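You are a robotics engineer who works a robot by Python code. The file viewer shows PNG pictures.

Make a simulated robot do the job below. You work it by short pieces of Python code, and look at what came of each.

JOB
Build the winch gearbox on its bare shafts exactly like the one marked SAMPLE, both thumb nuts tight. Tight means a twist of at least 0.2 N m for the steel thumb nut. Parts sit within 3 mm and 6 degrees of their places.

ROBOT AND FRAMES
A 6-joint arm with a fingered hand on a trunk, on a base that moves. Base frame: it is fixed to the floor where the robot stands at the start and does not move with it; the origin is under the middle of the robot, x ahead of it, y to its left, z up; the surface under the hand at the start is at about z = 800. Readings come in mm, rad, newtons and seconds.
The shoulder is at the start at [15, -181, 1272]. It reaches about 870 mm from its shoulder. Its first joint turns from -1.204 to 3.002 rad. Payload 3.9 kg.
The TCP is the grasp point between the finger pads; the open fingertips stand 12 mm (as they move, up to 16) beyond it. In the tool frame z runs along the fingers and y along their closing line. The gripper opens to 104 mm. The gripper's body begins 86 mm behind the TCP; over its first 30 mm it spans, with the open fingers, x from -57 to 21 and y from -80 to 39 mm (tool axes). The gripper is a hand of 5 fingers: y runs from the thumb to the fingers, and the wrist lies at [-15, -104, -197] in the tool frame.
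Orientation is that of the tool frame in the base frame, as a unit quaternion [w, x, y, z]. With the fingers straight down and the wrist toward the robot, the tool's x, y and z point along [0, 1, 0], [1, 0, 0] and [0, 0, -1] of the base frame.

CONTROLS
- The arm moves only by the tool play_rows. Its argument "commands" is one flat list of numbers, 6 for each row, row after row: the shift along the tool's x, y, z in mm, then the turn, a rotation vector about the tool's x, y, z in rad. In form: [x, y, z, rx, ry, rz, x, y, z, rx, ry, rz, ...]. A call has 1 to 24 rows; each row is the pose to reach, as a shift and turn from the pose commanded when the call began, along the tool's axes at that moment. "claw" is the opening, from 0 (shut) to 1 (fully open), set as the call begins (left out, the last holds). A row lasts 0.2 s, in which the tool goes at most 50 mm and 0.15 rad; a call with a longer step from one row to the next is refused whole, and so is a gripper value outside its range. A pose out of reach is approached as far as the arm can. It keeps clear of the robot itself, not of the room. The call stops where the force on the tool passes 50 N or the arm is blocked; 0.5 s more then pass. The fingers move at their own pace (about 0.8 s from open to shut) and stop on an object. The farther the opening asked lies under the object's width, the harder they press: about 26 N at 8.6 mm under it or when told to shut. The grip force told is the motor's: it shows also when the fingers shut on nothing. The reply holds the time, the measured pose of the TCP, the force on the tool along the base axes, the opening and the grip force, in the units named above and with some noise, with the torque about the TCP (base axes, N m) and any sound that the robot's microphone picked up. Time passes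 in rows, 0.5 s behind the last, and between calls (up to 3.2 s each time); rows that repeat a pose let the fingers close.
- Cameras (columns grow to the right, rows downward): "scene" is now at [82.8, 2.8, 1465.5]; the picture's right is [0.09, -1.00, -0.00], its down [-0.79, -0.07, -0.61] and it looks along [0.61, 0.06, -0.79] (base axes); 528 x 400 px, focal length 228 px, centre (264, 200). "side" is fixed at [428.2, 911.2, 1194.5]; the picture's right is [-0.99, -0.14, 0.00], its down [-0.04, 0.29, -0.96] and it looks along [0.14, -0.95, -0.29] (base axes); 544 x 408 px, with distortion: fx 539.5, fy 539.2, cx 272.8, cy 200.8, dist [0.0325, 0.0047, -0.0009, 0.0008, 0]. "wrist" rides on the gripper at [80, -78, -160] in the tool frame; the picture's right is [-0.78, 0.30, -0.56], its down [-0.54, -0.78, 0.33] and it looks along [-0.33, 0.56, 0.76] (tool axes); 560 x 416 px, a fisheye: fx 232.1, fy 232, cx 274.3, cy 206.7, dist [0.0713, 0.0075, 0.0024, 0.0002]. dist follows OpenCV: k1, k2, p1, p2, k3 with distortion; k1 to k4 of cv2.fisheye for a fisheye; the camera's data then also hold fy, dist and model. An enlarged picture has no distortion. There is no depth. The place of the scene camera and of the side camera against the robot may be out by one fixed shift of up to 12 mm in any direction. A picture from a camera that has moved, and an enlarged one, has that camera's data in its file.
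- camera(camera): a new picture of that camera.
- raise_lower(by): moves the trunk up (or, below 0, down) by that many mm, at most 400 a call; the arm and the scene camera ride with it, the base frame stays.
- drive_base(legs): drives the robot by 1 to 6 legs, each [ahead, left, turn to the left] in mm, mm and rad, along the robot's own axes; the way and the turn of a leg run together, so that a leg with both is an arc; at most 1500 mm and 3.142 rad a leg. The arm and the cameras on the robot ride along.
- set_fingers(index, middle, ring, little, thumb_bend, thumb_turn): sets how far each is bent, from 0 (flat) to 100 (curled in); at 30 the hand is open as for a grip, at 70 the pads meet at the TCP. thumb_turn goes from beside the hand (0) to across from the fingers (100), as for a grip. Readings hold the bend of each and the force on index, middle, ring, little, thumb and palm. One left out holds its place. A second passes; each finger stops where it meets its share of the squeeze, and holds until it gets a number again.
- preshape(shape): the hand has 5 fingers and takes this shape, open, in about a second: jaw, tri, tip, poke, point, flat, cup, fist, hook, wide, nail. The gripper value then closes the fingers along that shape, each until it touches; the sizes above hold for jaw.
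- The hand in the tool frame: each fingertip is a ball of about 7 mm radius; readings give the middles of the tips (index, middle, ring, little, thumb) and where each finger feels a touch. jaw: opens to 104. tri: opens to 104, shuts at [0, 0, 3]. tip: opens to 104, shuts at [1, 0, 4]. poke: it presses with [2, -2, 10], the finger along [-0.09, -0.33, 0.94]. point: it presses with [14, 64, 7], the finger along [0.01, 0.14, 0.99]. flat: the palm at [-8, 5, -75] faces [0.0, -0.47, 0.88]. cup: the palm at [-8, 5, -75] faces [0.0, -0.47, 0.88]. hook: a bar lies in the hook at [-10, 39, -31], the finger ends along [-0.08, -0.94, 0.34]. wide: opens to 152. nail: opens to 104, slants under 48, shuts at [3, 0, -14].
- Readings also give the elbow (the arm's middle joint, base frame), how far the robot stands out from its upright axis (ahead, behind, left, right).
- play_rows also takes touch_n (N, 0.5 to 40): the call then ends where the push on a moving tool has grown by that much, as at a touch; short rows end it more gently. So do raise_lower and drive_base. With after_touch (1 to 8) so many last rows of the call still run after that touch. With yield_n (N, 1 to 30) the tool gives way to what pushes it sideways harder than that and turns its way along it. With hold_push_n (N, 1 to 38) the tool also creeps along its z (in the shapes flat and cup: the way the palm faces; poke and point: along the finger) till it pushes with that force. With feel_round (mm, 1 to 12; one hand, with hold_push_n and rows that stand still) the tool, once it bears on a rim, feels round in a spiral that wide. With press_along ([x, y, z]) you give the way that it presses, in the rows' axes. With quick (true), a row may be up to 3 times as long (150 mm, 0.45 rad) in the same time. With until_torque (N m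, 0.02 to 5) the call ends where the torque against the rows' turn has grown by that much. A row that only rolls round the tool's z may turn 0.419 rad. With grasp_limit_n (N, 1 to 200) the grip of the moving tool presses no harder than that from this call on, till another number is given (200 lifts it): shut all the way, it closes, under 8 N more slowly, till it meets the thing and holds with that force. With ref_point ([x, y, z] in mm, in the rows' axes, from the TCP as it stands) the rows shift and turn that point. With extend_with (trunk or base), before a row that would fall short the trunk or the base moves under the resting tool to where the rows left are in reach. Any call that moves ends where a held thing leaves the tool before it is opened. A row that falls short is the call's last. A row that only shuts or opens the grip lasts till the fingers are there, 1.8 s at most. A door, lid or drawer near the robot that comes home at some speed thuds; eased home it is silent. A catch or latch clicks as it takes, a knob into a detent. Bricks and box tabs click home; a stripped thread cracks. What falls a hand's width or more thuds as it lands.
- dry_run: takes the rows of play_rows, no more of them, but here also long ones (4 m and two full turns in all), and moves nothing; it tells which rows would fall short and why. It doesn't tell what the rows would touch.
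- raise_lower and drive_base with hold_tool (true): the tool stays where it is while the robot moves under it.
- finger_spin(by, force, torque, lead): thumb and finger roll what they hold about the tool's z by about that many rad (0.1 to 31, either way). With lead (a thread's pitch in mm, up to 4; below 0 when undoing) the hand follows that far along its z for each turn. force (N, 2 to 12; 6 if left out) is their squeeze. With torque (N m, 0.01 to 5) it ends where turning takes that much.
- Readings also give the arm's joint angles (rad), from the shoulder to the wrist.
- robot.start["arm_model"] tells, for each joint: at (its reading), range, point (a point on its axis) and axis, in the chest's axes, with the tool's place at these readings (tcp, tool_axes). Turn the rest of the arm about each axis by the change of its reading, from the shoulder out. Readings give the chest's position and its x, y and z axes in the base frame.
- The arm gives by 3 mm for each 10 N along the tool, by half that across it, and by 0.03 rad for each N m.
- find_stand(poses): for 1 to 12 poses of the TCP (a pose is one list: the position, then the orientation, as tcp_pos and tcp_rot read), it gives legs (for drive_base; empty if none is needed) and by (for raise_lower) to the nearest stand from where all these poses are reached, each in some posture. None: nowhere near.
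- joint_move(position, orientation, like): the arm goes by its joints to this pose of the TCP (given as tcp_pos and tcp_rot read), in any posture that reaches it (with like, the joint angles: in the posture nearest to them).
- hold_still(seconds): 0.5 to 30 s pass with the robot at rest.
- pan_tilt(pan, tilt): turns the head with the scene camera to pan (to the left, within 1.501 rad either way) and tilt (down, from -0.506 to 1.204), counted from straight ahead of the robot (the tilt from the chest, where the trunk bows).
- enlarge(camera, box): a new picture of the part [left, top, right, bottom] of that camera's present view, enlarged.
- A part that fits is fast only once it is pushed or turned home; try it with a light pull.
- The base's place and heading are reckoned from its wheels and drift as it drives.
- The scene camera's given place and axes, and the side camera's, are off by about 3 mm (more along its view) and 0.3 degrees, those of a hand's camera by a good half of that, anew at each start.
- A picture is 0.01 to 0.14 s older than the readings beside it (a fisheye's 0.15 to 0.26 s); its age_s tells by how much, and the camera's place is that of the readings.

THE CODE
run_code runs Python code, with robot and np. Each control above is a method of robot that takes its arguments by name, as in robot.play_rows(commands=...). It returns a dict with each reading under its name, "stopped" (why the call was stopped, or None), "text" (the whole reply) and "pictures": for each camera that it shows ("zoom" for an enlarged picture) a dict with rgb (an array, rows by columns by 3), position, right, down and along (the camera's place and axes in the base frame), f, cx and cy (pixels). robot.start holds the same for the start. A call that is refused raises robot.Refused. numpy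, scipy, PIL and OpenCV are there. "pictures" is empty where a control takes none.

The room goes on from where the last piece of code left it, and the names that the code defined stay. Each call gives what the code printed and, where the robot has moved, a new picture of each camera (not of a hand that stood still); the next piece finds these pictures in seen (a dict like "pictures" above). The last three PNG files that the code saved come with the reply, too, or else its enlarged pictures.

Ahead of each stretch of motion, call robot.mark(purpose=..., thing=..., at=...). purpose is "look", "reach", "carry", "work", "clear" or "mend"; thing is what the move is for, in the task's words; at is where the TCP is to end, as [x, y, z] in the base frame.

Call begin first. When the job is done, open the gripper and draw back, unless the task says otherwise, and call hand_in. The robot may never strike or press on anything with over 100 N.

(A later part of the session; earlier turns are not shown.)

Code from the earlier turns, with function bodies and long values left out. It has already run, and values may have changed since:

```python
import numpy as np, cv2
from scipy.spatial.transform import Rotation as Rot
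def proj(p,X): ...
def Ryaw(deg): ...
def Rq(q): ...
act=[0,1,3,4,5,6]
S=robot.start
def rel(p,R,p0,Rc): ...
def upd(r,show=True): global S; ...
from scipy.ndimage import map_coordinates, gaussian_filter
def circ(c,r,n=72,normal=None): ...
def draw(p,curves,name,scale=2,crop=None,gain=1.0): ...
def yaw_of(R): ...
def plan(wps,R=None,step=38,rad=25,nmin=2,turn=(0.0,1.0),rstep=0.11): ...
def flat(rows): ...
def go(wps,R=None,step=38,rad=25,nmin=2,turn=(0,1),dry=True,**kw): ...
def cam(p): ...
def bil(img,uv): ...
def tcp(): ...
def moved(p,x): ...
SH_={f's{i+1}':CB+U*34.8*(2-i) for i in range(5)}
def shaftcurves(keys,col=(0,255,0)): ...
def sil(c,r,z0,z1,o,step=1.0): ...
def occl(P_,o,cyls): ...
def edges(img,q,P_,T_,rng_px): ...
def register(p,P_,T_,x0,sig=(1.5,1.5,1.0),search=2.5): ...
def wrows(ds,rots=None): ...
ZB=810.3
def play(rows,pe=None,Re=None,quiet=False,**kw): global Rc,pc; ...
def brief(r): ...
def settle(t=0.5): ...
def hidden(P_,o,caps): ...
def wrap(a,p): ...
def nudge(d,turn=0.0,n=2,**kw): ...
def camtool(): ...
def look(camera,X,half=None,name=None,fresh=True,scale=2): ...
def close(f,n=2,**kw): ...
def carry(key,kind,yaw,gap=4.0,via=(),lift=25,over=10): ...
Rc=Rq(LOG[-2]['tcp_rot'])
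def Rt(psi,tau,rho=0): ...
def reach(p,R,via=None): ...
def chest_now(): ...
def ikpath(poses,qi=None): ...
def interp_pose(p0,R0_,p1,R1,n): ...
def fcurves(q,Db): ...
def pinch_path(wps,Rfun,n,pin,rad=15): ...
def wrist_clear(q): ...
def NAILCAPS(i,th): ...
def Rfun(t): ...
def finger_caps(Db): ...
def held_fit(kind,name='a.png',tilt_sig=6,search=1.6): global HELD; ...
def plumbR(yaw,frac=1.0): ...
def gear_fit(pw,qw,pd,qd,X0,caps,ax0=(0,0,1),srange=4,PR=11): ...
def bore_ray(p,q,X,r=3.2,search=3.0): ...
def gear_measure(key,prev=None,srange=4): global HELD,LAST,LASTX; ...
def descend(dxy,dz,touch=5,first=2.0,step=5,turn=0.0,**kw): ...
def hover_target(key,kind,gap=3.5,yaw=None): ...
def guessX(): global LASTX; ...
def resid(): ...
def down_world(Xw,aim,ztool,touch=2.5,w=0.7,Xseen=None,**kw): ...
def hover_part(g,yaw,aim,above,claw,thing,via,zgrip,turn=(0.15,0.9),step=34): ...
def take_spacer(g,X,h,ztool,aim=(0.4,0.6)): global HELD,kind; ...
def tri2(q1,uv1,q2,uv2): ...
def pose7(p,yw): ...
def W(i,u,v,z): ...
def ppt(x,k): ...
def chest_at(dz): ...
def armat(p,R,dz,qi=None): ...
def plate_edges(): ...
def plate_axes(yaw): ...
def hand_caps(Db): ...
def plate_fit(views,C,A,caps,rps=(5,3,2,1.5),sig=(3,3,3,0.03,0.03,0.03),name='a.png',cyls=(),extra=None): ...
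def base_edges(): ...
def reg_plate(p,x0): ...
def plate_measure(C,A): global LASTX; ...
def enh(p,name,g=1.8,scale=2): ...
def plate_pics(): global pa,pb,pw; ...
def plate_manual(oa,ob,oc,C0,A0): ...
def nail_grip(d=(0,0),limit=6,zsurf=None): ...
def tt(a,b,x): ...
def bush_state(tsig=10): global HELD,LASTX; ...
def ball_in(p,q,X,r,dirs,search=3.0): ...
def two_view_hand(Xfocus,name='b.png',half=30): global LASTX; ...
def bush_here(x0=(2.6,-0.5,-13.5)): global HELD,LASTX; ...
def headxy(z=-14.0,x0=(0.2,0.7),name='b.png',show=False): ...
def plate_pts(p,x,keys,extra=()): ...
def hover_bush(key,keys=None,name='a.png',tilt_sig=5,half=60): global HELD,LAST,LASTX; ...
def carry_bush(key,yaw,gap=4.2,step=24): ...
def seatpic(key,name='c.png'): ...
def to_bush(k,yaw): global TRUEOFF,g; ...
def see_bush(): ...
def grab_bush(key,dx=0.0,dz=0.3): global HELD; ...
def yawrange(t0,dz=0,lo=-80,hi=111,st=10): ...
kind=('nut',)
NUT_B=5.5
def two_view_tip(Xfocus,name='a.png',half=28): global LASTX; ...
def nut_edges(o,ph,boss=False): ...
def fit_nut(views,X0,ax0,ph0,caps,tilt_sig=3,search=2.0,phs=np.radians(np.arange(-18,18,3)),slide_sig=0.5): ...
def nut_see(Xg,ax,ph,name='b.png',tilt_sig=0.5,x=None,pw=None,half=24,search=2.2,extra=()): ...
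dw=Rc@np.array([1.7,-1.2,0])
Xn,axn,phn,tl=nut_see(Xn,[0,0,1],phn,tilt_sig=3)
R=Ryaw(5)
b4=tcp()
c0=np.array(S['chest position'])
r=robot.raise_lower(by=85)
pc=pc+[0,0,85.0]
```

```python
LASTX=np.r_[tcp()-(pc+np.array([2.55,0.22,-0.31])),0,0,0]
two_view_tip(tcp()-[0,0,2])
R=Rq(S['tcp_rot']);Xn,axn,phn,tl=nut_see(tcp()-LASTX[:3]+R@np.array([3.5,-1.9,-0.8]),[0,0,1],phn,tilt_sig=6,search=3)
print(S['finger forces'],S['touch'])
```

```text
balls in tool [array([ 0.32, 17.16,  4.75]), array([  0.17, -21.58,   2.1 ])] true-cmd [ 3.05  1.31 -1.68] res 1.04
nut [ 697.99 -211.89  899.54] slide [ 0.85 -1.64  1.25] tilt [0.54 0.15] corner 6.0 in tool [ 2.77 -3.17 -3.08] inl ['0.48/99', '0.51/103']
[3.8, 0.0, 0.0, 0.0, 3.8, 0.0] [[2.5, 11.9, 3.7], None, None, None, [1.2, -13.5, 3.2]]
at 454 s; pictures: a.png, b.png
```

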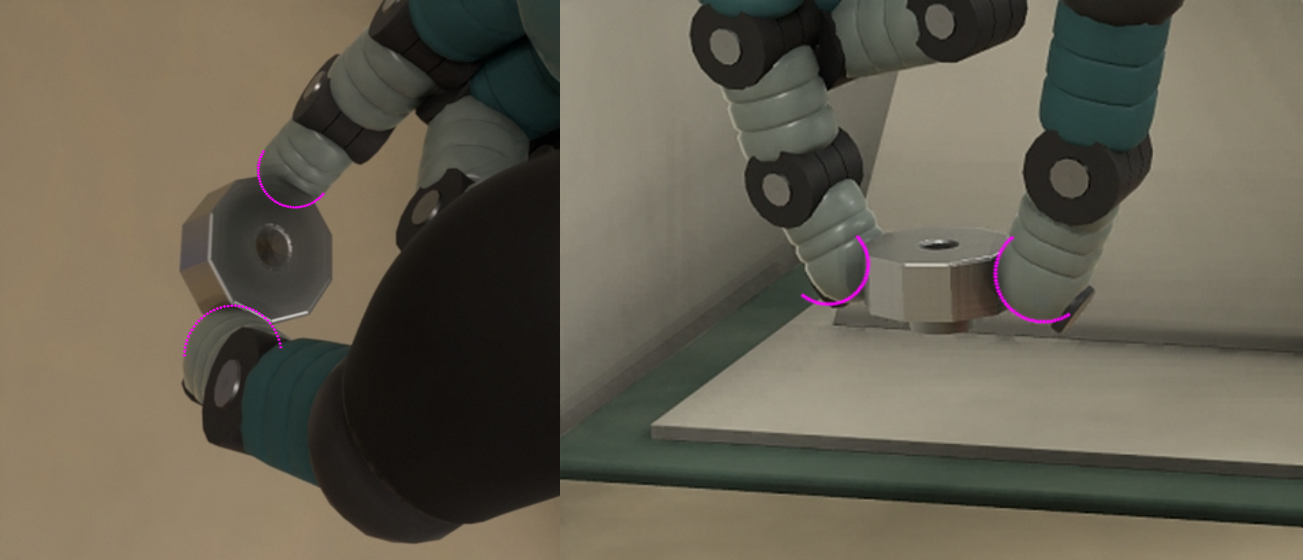

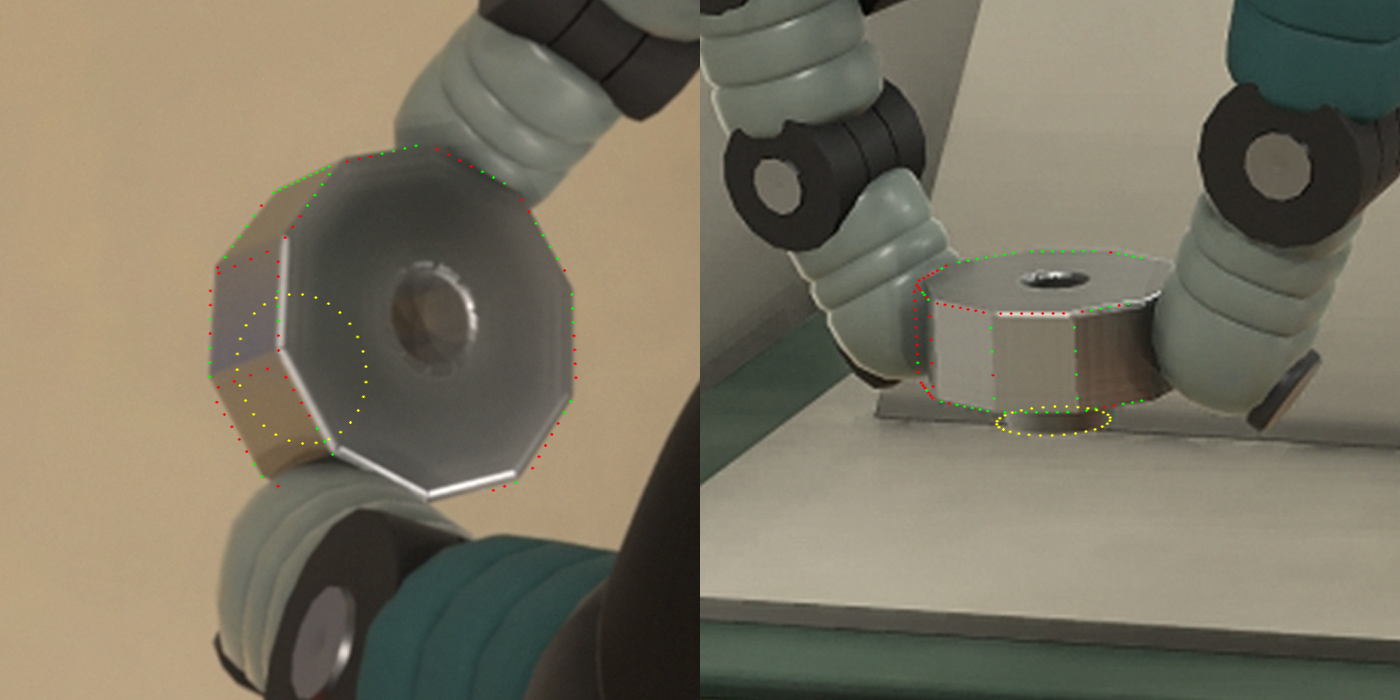

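```python
HELD=(np.array([1.4,-1.85,-0.2]),np.array([0,0,-1.]));NPH=phn-np.radians(yaw_of(Rc))
t=hover_target('pD',kind,gap=5,yaw=0)
r=go([[pc[0]-25,pc[1]+20,t[2]+10],[t[0]+45,t[1]-35,t[2]+10],[t[0],t[1],t[2]+7],t],R=0,step=28,rad=28,turn=(0.1,0.85))
settle();guessX();print(S['finger forces'],LASTX,S['width'])
def hover_nut(key,name='b.png',tilt_sig=4,half=70,off=25):
    global HELD,LASTX,NPH,Xn,axn,phn
    R=Rq(S['tcp_rot']);Xg=tcp()+R@HELD[0]-LASTX[:3];ax=R@HELD[1]
    nb=SH_['s5' if key=='pD' else 's1'];u=(nb-SH_[key]);u[2]=0;u/=np.linalg.norm(u)
    pw=look('wrist',SH_[key]+LASTX[:3]+u*off,half=half)
    ex=[(Xg,14,Xg[2]-10,Xg[2]),(Xg,6,Xg[2]-14,Xg[2])]
    P_,T_=plate_pts(pw,LASTX,list(SH_),extra=ex)
    o=moved(pw,LASTX)['position'];a,b=sil(SH_[key],2.9,ZB+55.5,874,o,0.5);k=~(hidden(a,o,finger_caps(LASTX[:3]))|occl(a,o,ex))
    P_=np.vstack([P_,a[k]]);T_=np.vstack([T_,b[k]])
    x1,Pm,inl=register(pw,P_,T_,LASTX,search=2.6);LASTX=x1
    print('reg',x1[:3],'true-cmd',tcp()-x1[:3]-pc,'inl %.2f/%d'%(inl.mean(),len(inl)))
    draw(moved(pw,x1),[(Pm[inl],(0,255,0)),(Pm[~inl],(255,0,0))]+shaftcurves([key],(0,255,255)),'a.png',gain=1.4)
    Xn,axn,phn,tl=nut_see(tcp()+R@HELD[0]-x1[:3],ax,NPH+np.radians(yaw_of(Rc)),name=name,tilt_sig=tilt_sig,extra=shaftcurves([key],(0,255,255)))
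    HELD=(tl,R.T@axn);NPH=phn-np.radians(yaw_of(Rc));B=Xn-14*axn
    print('bottom off post',B-SH_[key],'top off',Xn-SH_[key]);return B-SH_[key]
off=hover_nut('pD')
```

```text
t 458.2 | pos [483.9, -35.8, 902.7] cmd [482.2  -35.42 904.5 ] | F [-0.1, 0.1, 0.1] | w 18.7 gf 3.2 ff [2.9, 0.1, 0.0, 0.1, 3.0, 0.1] | tips [-0.5, 16.4, 4.1] [1.2, -20.2, 2.8]
   > touch: [[1.1, 11.9, 3.8], -, -, -, [2.5, -14.0, 3.0]]
[3.0, 0.0, 0.0, 0.0, 3.1, 0.1] [-0.15 -0.98 -1.2   0.    0.    0.  ] 18.7
reg [-1.85 -0.04 -0.08] true-cmd [ 3.15 -0.33 -1.72] inl 0.58/98
nut [482.97 -32.83 904.26] slide [ 0.23 -0.25  0.23] tilt [0.35 1.64] corner 18.6 in tool [ 2.67 -2.15 -1.73] inl ['0.80/111', '0.76/113']
bottom off post [1.08 0.2  5.17] top off [ 1.17  0.6  19.16]
at 459 s; pictures: scene, wrist, side, a.png, b.png
```

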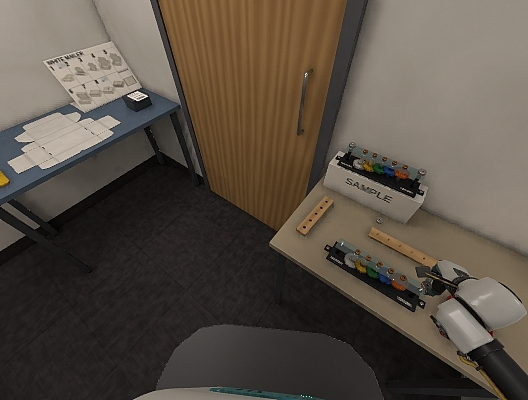

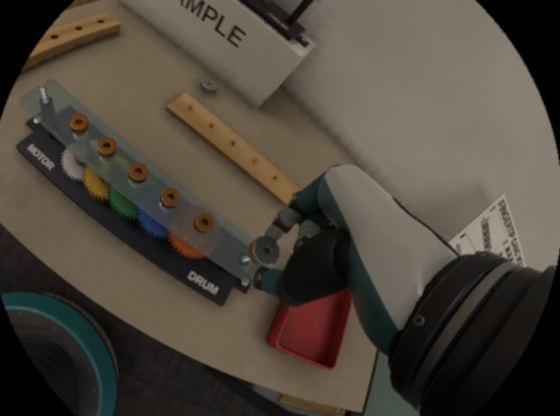

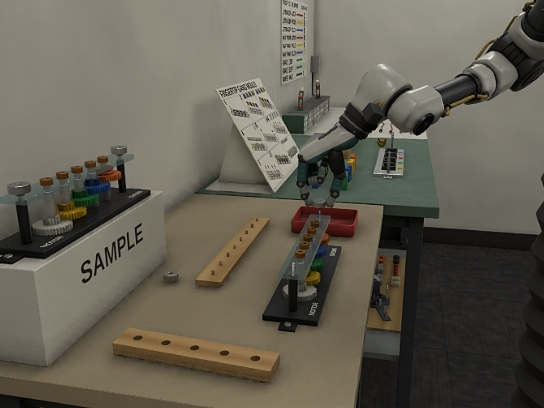

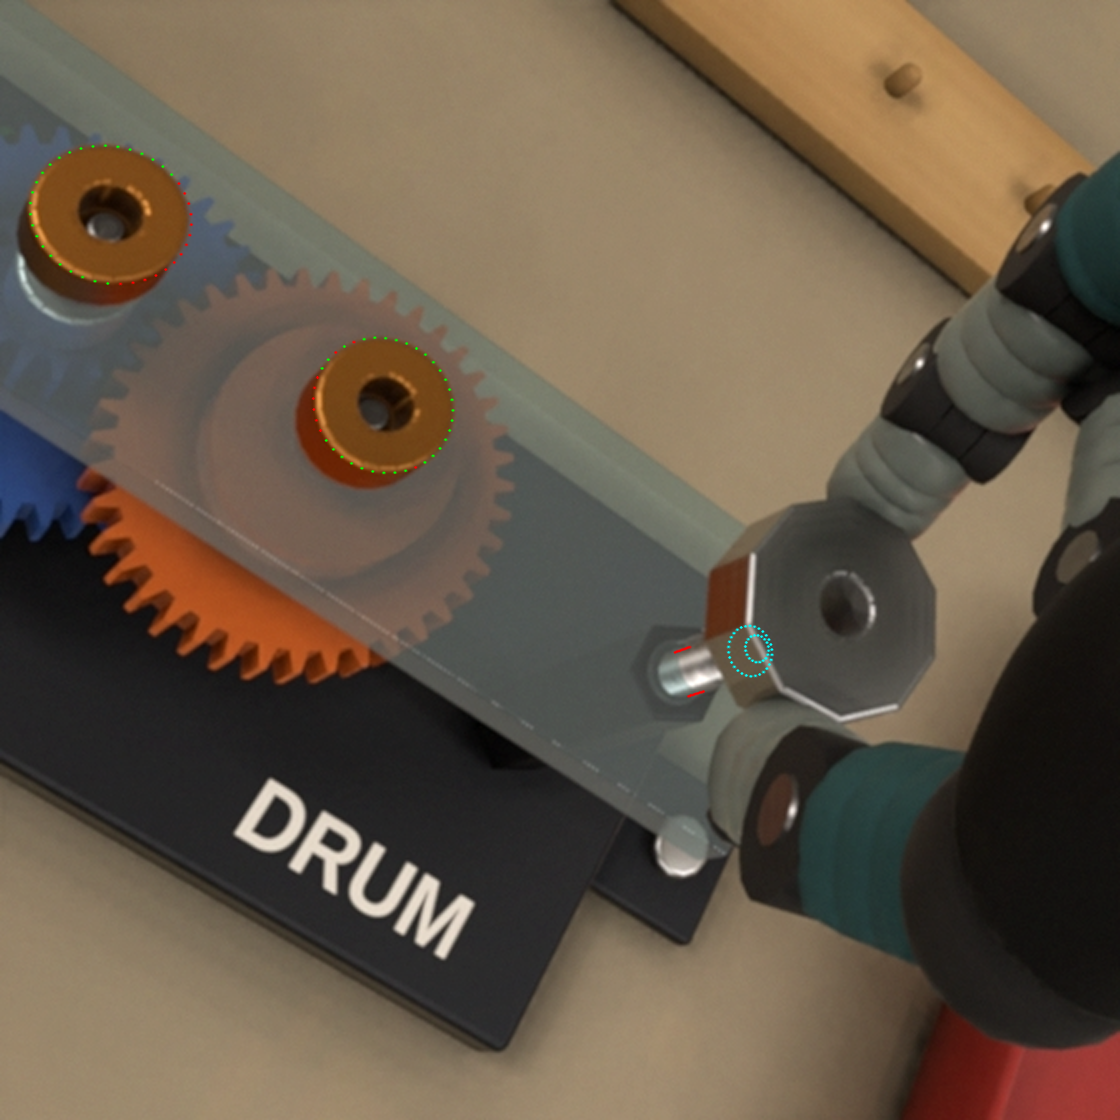

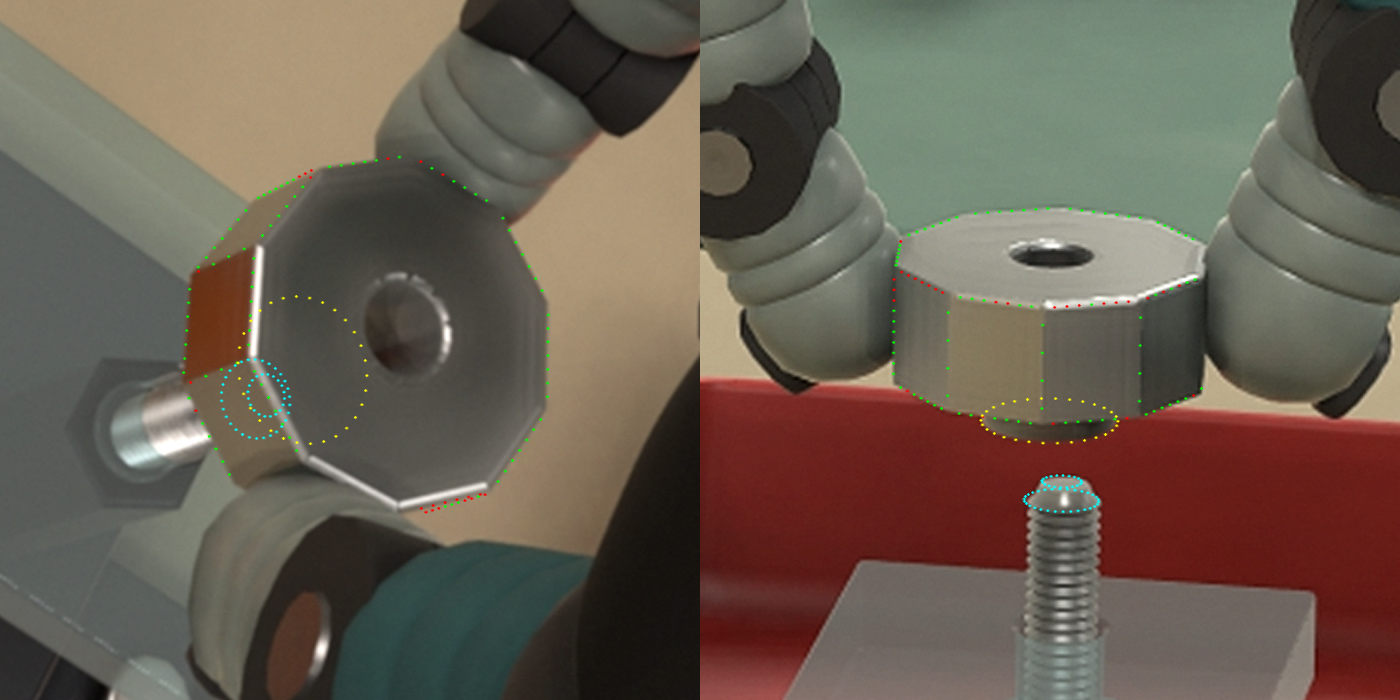

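```python
r=descend((-0.5,-0.2),8.5,touch=2.0,first=1.5,step=2.5);settle();print(S['finger forces'],S['mean force'])
off=hover_nut('pD')
```

```text
t 460.1 | pos [482.0, -38.7, 896.1] cmd [481.7  -35.62 896.  ] | F [0.7, 0.4, -0.7] | w 18.7 gf 3.4 ff [3.0, 0.0, 0.0, 0.1, 3.2, 0.0] | tips [-0.5, 16.4, 4.1] [1.2, -20.2, 2.8]
   > touch: [[1.1, 12.0, 3.8], -, -, -, [2.1, -14.2, 3.0]]
[2.9, 0.1, 0.1, 0.0, 3.3, 0.0] [-0.1, 0.42, -0.33]
reg [-2.41 -2.68  1.28] true-cmd [ 2.81 -0.4  -1.38] inl 0.59/79
nut [482.11 -33.23 895.97] slide [ 0.24 -0.25  0.23] tilt [0.32 0.03] corner 18.6 in tool [ 2.53 -2.17 -1.59] inl ['0.78/111', '0.71/114']
bottom off post [ 0.23  0.18 -3.13] top off [ 0.31  0.19 10.87]
at 461 s; pictures: scene, wrist, side, a.png, b.png
```

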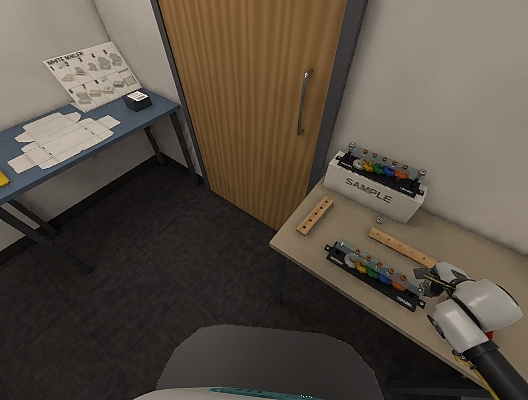

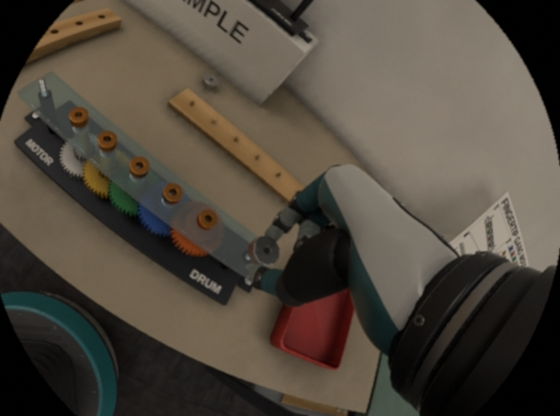

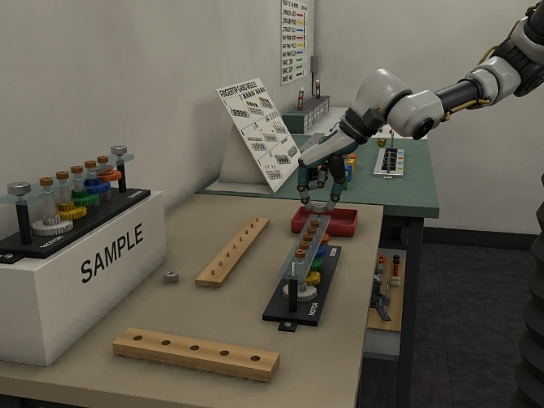

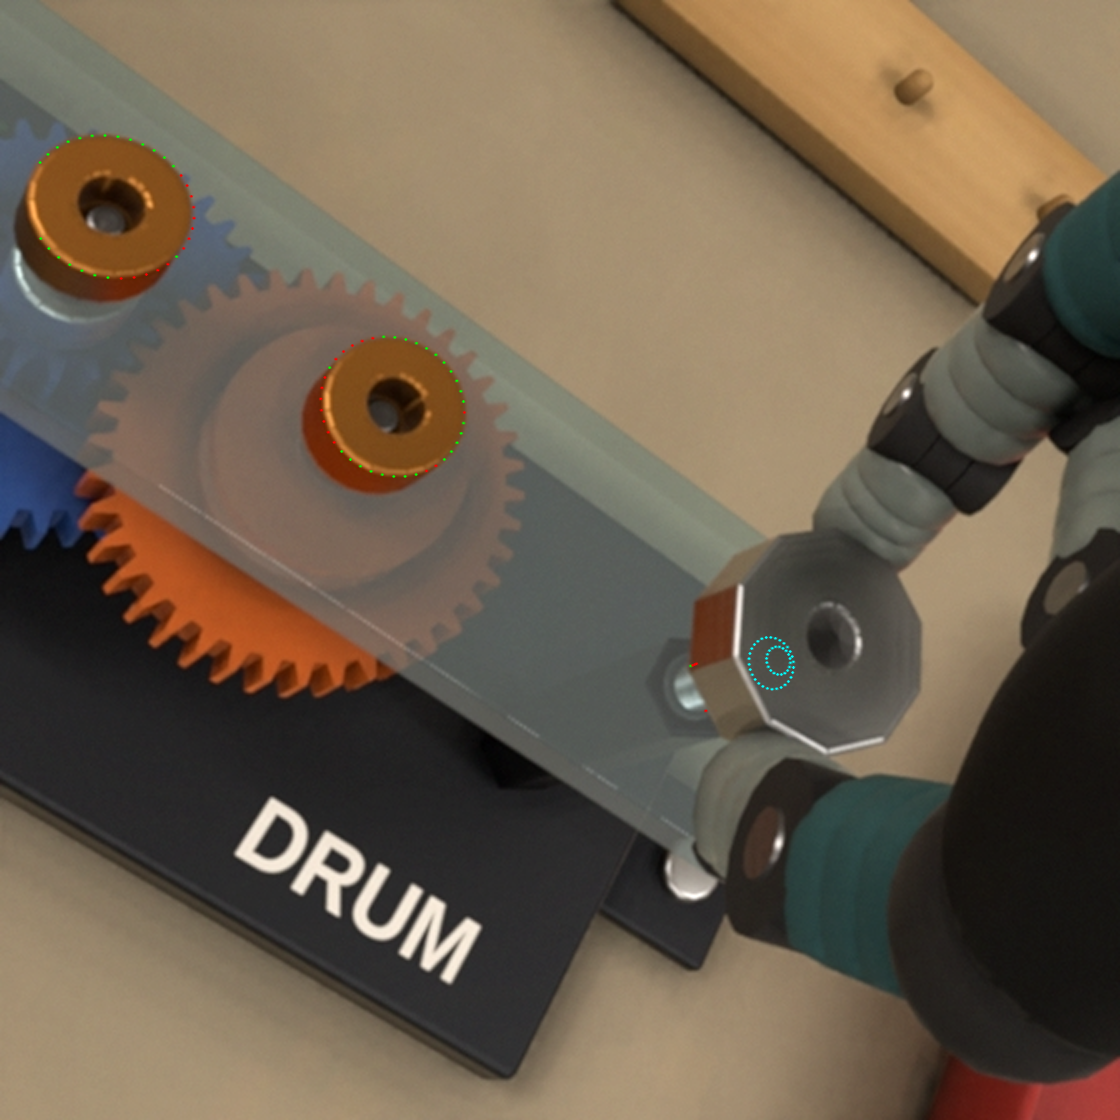

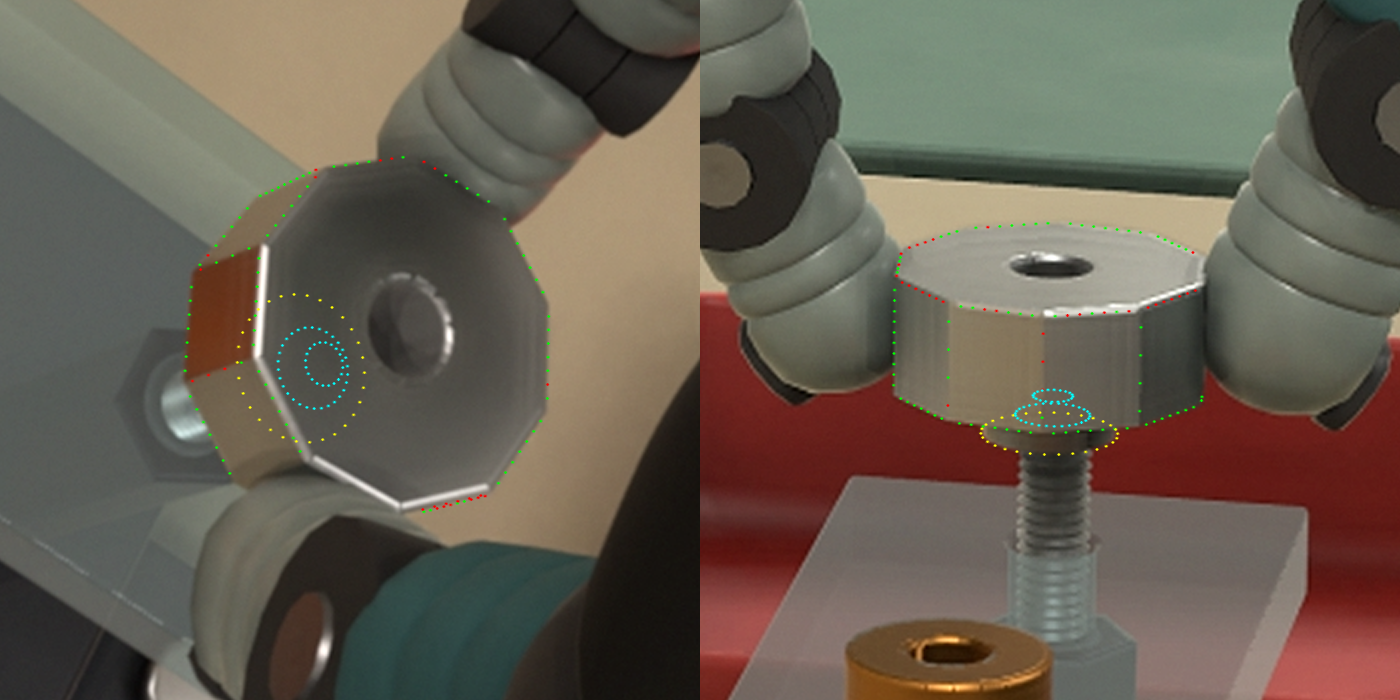

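```python
r=play(wrows([[-0.15,0,-z] for z in (0.8,1.6,2.4,3.2,4.0,5.0,6.0)]),touch_n=1.8);settle();print(S['finger forces'],S['mean force'])
off=hover_nut('pD')
print(S['text'])
```

```text
t 462.8 | pos [483.1, -37.8, 888.4] cmd [481.55 -35.62 890.  ] | F [-0.6, -0.3, 0.5] | w 22.0 gf 4.2 ff [3.3, 0.0, 0.0, 0.0, 4.6, 0.0] | tips [0.3, 16.0, 3.9] [0.2, -19.8, 2.7]
   > touch: [[1.6, 10.6, 3.7], -, -, -, [1.0, -14.1, 2.8]]
   > stopped in row 7: the force on the tool changed by as much as was asked; the commanded pose now lies on the row's line, as far along as the tool got
[3.4, 0.1, 0.0, 0.1, 4.6, 0.0] [-0.86, -1.09, 0.74]
reg [-1.79 -1.56  0.14] true-cmd [ 3.34 -0.51 -1.74] inl 0.60/70
nut [481.52 -32.43 891.14] slide [ 0.17 -0.18  0.17] tilt [0.17 0.86] corner 24.5 in tool [ 3.52 -3.21 -3.06] inl ['0.62/101', '0.64/116']
bottom off post [-0.33  0.79 -7.96] top off [-0.28  1.    6.04]
clock: 463.3
tcp_pos: [483.1, -37.7, 888.4]
tcp_rot: [0.002, 0.708, 0.706, 0.0]
force: [-0.7, -0.3, 0.3]
mean force: [-0.86, -1.09, 0.74]
wrist_torque: [0.0, -0.02, 0.01]
width: 22.0
gripper_force: 4.6
shape: tip
bend: [63.0, 98.0, 100.0, 100.0, 61.0, 100.0]
finger forces: [3.4, 0.1, 0.0, 0.1, 4.6, 0.0]
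fingertips: [[0.3, 16.0, 3.9], [-7.7, -3.3, -53.3], [-25.4, -6.3, -61.7], [-35.4, -7.2, -66.8], [0.2, -19.8, 2.7]]
touch: [[1.7, 10.7, 3.5], -, -, -, [1.8, -13.6, 3.8]]
joint angles: [-0.506, 0.784, 0.0, 2.016, 0.138, -0.974, 0.977]
elbow: [109.8, -203.8, 1131.9]
trunk travel left (down, up): [-455.0, 2.0]
robot x, y, heading: [-1.1, 200.9, 0.45]
stands out: [374.0, 309.0, 285.0, 495.0]
chest position: [-27.0, 185.7, 1351.2]
chest axes: [[0.8998, 0.4362, 0.0008], [-0.4362, 0.8998, 0.0035], [0.0008, -0.0035, 1.0]]
head pan, tilt: [0.089, 0.89]
at 463 s; pictures: scene, wrist, side, a.png, b.png
```

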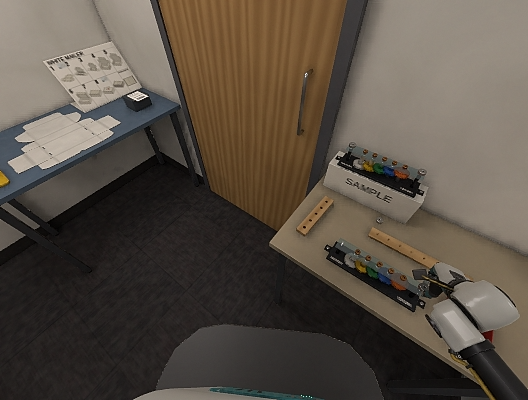

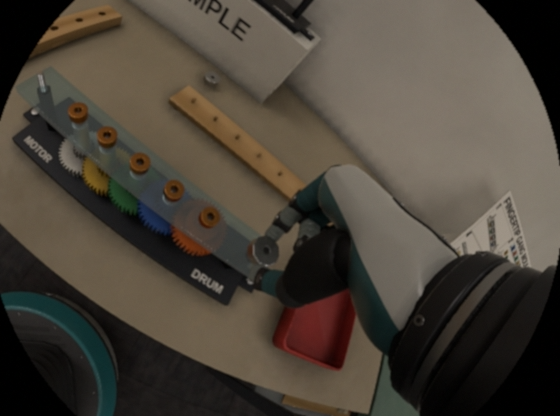

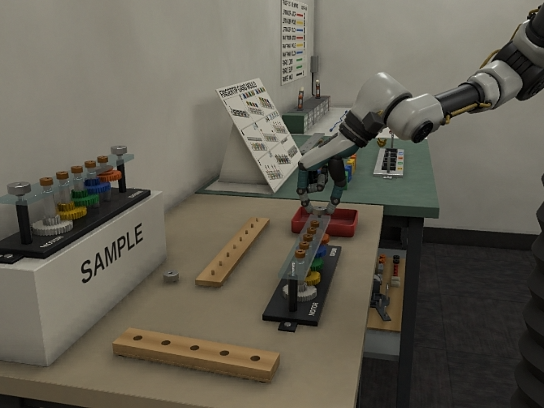

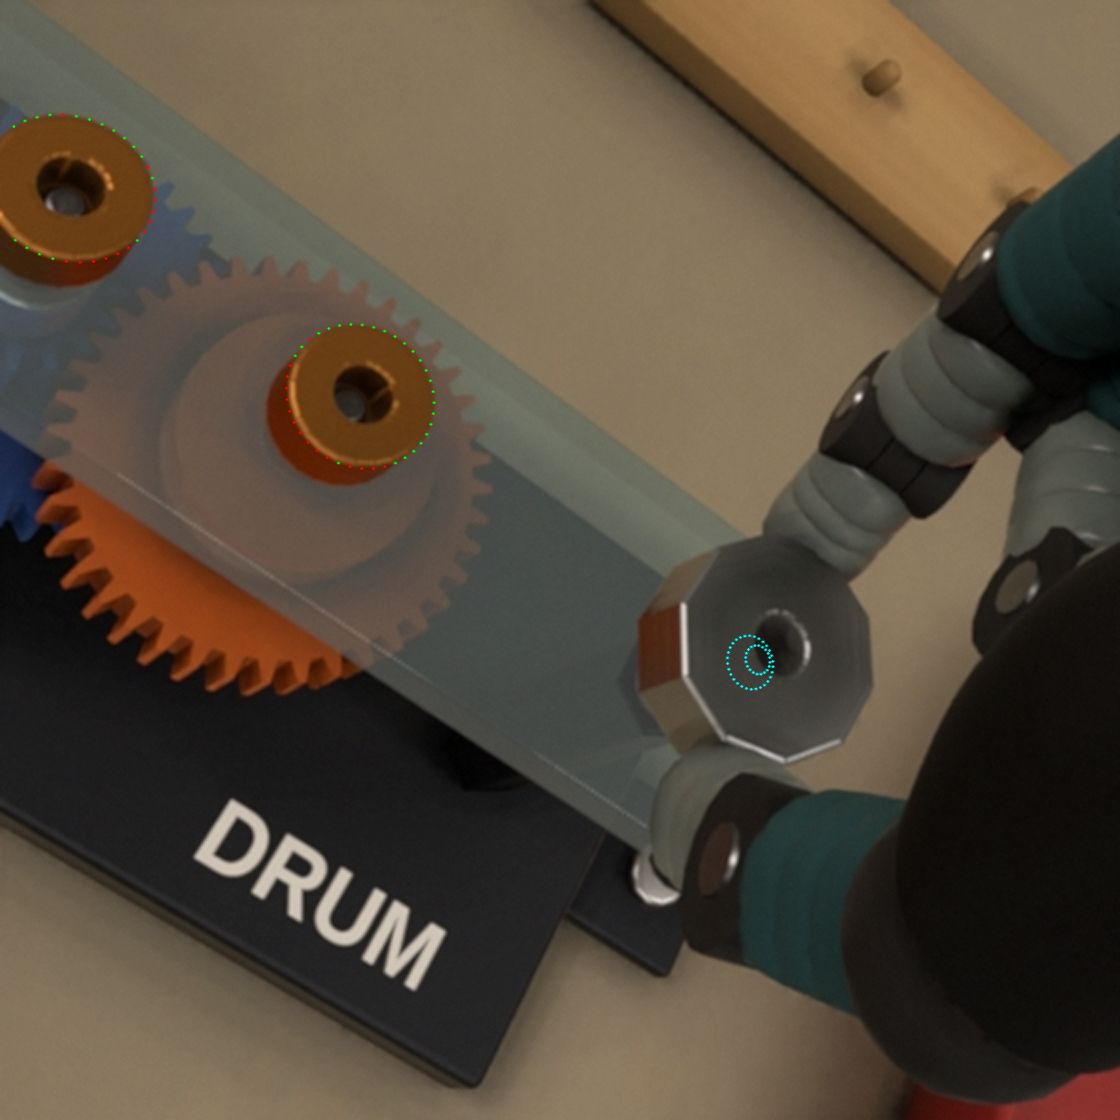

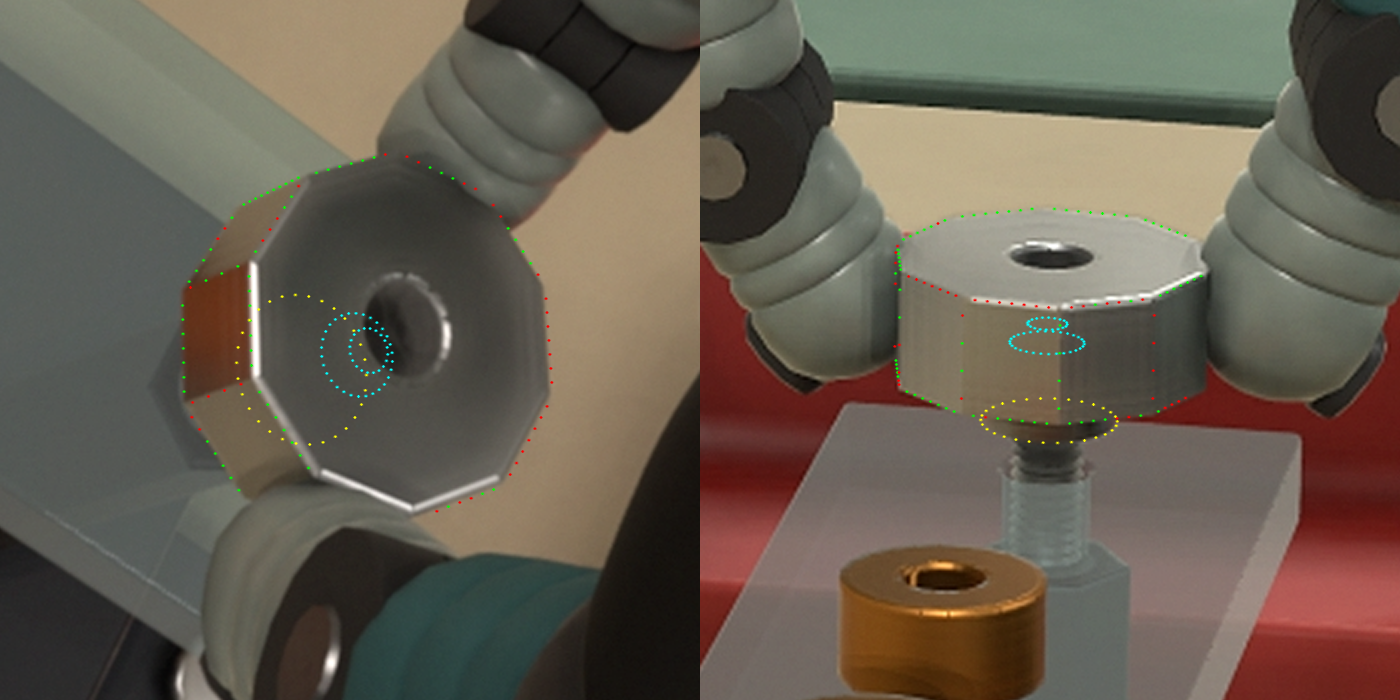

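```python
robot.mark(purpose='work',thing='steel thumb nut',at=[float(SH_['pD'][0]),float(SH_['pD'][1]),886.5])
r=play([[0,0,0,0,0,0],[1.3,-1.0,-0.8,0,0,0],[2.0,-1.6,-1.3,0,0,0]],claw=0.29,grasp_limit_n=200);settle();print(S['finger forces'],S['fingertips'][0],S['fingertips'][4])
HELD=(np.array([0.9,-0.8,-0.6]),np.array([0,0,-1.]))
off=hover_nut('pD')
```

```text
t 464.9 | pos [480.5, -35.0, 891.1] cmd [479.95 -33.62 891.3 ] | F [1.4, 0.5, 0.1] | w 31.1 gf 0.0 ff [0.0, 0.0, 0.0, 0.0, 0.0, 0.0] | tips [0.0, 21.4, 3.9] [0.8, -23.2, 3.2]
[0.1, 0.0, 0.1, 0.1, 0.0, 0.1] [0.0, 21.4, 3.9] [0.8, -23.2, 3.2]
reg [-3.4  -1.43  1.07] true-cmd [ 3.95 -0.14 -1.27] inl 0.67/72
nut [481.59 -32.72 891.01] slide [ 0.16 -0.17  0.17] tilt [0.17 1.  ] corner 24.6 in tool [ 0.86 -2.15 -1.15] inl ['0.71/117', '0.66/137']
bottom off post [-0.26  0.46 -8.09] top off [-0.22  0.7   5.91]
at 465 s; pictures: scene, wrist, side, a.png, b.png
```

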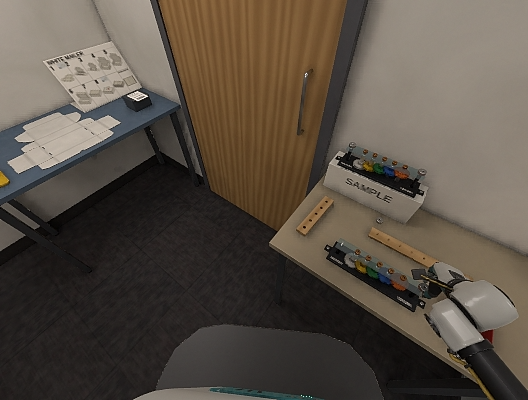

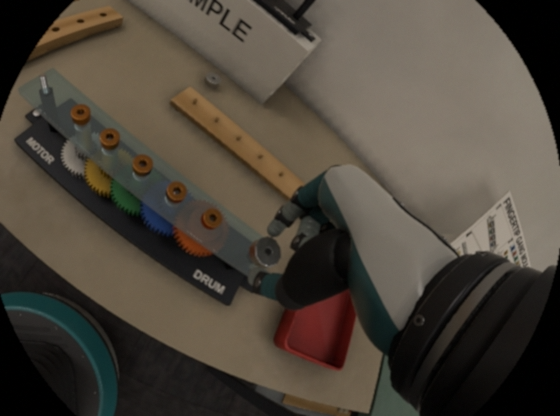

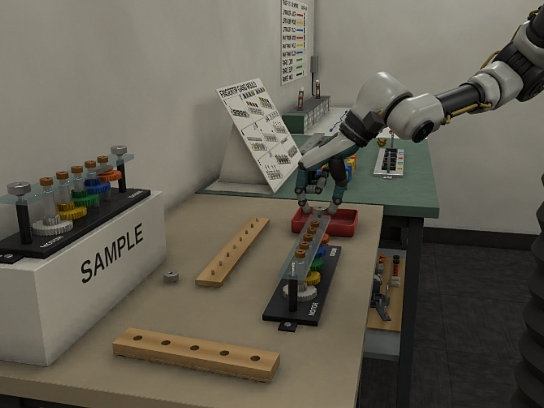

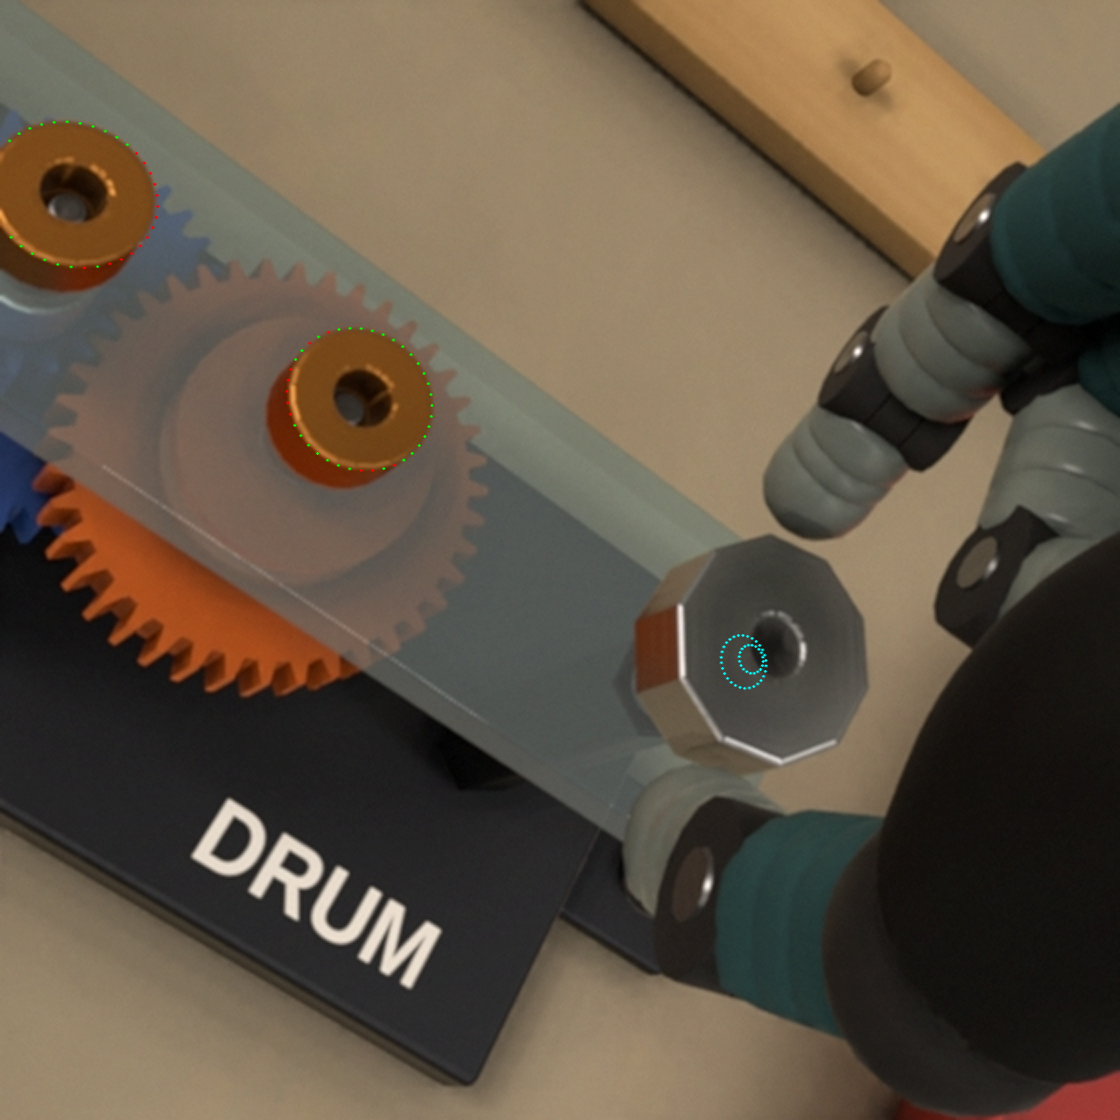

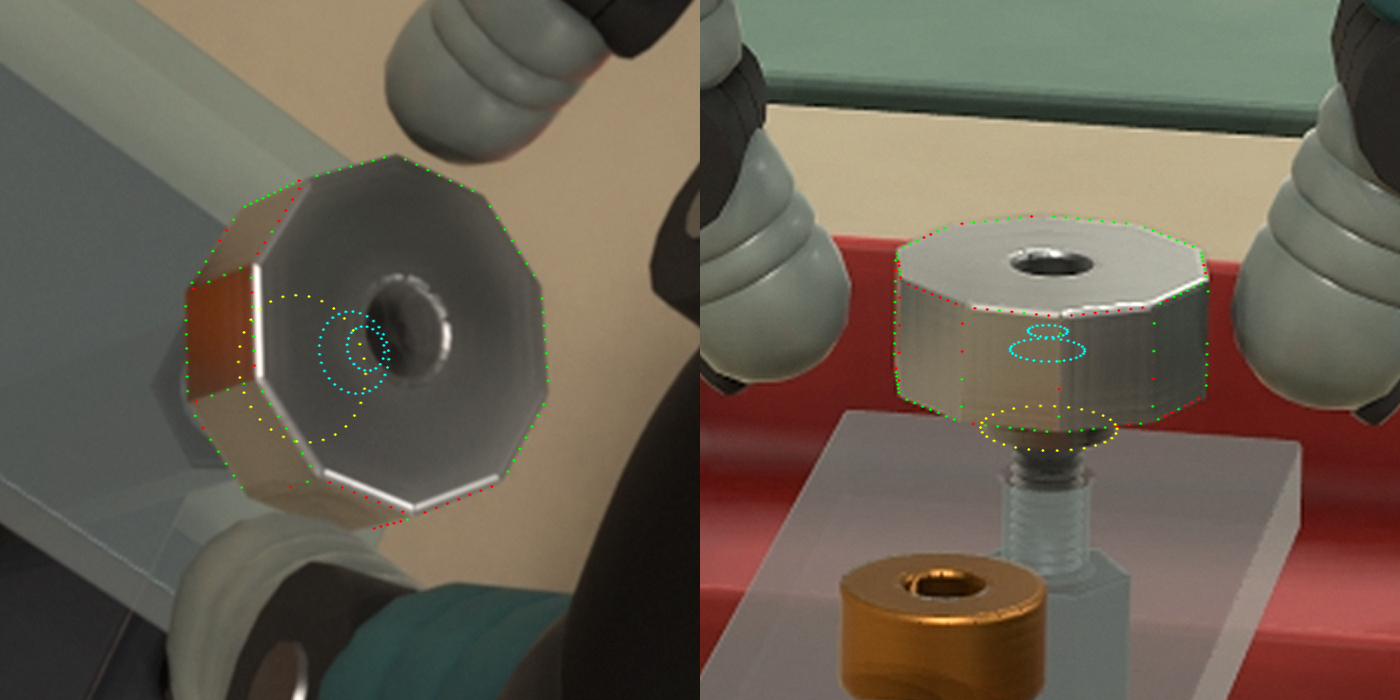

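```python
b4=tcp();r=robot.finger_spin(by=6.3,lead=1.0,torque=0.3,force=6);upd(r);print(tcp()-b4)
```

```text
clock: 488.2
tcp_pos: [480.6, -35.3, 890.9]
tcp_rot: [0.002, 0.708, 0.706, 0.0]
force: [0.3, -1.5, 0.0]
mean force: [-0.55, -0.07, 0.0]
wrist_torque: [-0.04, -0.02, 0.01]
width: 29.2
gripper_force: 0.1
shape: tip
bend: [60.0, 95.0, 97.0, 99.0, 61.0, 100.0]
finger forces: [0.0, 0.0, 0.1, 0.0, 0.0, 0.0]
fingertips: [[7.2, 19.9, 3.5], [-8.3, -1.8, -50.2], [-24.5, -5.7, -58.8], [-37.4, -6.7, -64.7], [-6.6, -20.9, 3.7]]
joint angles: [-0.503, 0.775, 0.0, 2.021, 0.136, -0.981, 0.972]
elbow: [111.8, -203.7, 1130.6]
trunk travel left (down, up): [-455.0, 2.0]
robot x, y, heading: [-1.1, 200.9, 0.45]
stands out: [379.0, 309.0, 285.0, 494.0]
chest position: [-26.7, 185.9, 1351.2]
chest axes: [[0.8998, 0.4362, 0.0005], [-0.4362, 0.8998, 0.0035], [0.0011, -0.0034, 1.0]]
head pan, tilt: [0.089, 0.89]
fingers rolled: 6.266
strokes: 10
[ 0.1 -0.1 -0.2]
at 488 s; pictures: scene, wrist, side
```

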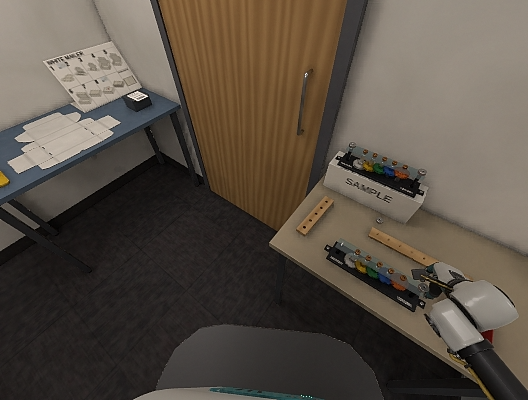

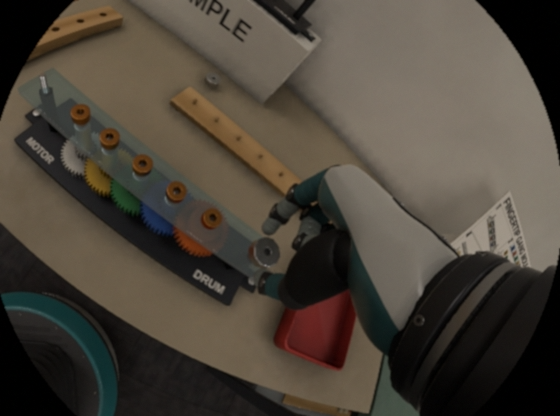

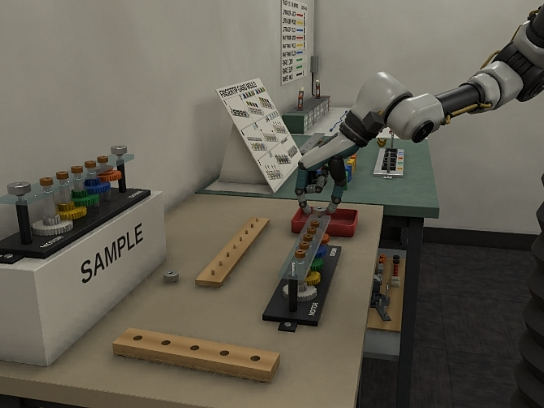

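```python
def nut_height(key,z0,name='b.png',half=22):
    """height of a nut that sits on its post, from the side camera alone"""
    c=SH_[key].copy();pd=look('side',[c[0],c[1],z0-9],half=half);q=cam(pd)
    img=gaussian_filter(np.sqrt(pd['rgb'].astype(float)+4)*16,(0.7,0.7,0));gx=np.gradient(img,axis=1);gy=np.gradient(img,axis=0);best=None
    caps=finger_caps(LASTX[:3])
    for ph in np.radians(np.arange(0,36,1.5)):
        X0=np.array([c[0],c[1],z0]);Pl,Tl=nut_edges(q['position']-X0,ph);k=~hidden(X0+Pl,q['position'],caps);Pl=Pl[k];Tl=Tl[k]
        uv,nm,s,gm=edges(img,q,X0+Pl,Tl,1)
        for dz in np.arange(-3,3.01,0.1):
            for dx in (-0.4,-0.2,0,0.2,0.4):
                u=proj(q,X0+Pl+[dx,0,dz]);sc=np.sqrt(np.minimum(np.linalg.norm(bil(gx,u)*nm[:,:1]+bil(gy,u)*nm[:,1:],axis=1),9)).mean()
                if best is None or sc>best[0]: best=(sc,ph,dz,dx,X0+Pl+[dx,0,dz])
    z=z0+best[2];print('top %.2f corner %.1f dx %.1f gap to plate %.2f'%(z,np.degrees(best[1]),best[3],z-14-(ZB+62.7)))
    draw(q,[best[4],(circ([c[0],c[1],ZB+62.7],NUT_B,30),(255,255,0))],name,gain=1.4);return z,np.degrees(best[1])
z1=nut_height('pD',890)
```

```text
top 889.40 corner 28.5 dx -0.2 gap to plate 2.40
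at 488 s; pictures: b.png
```

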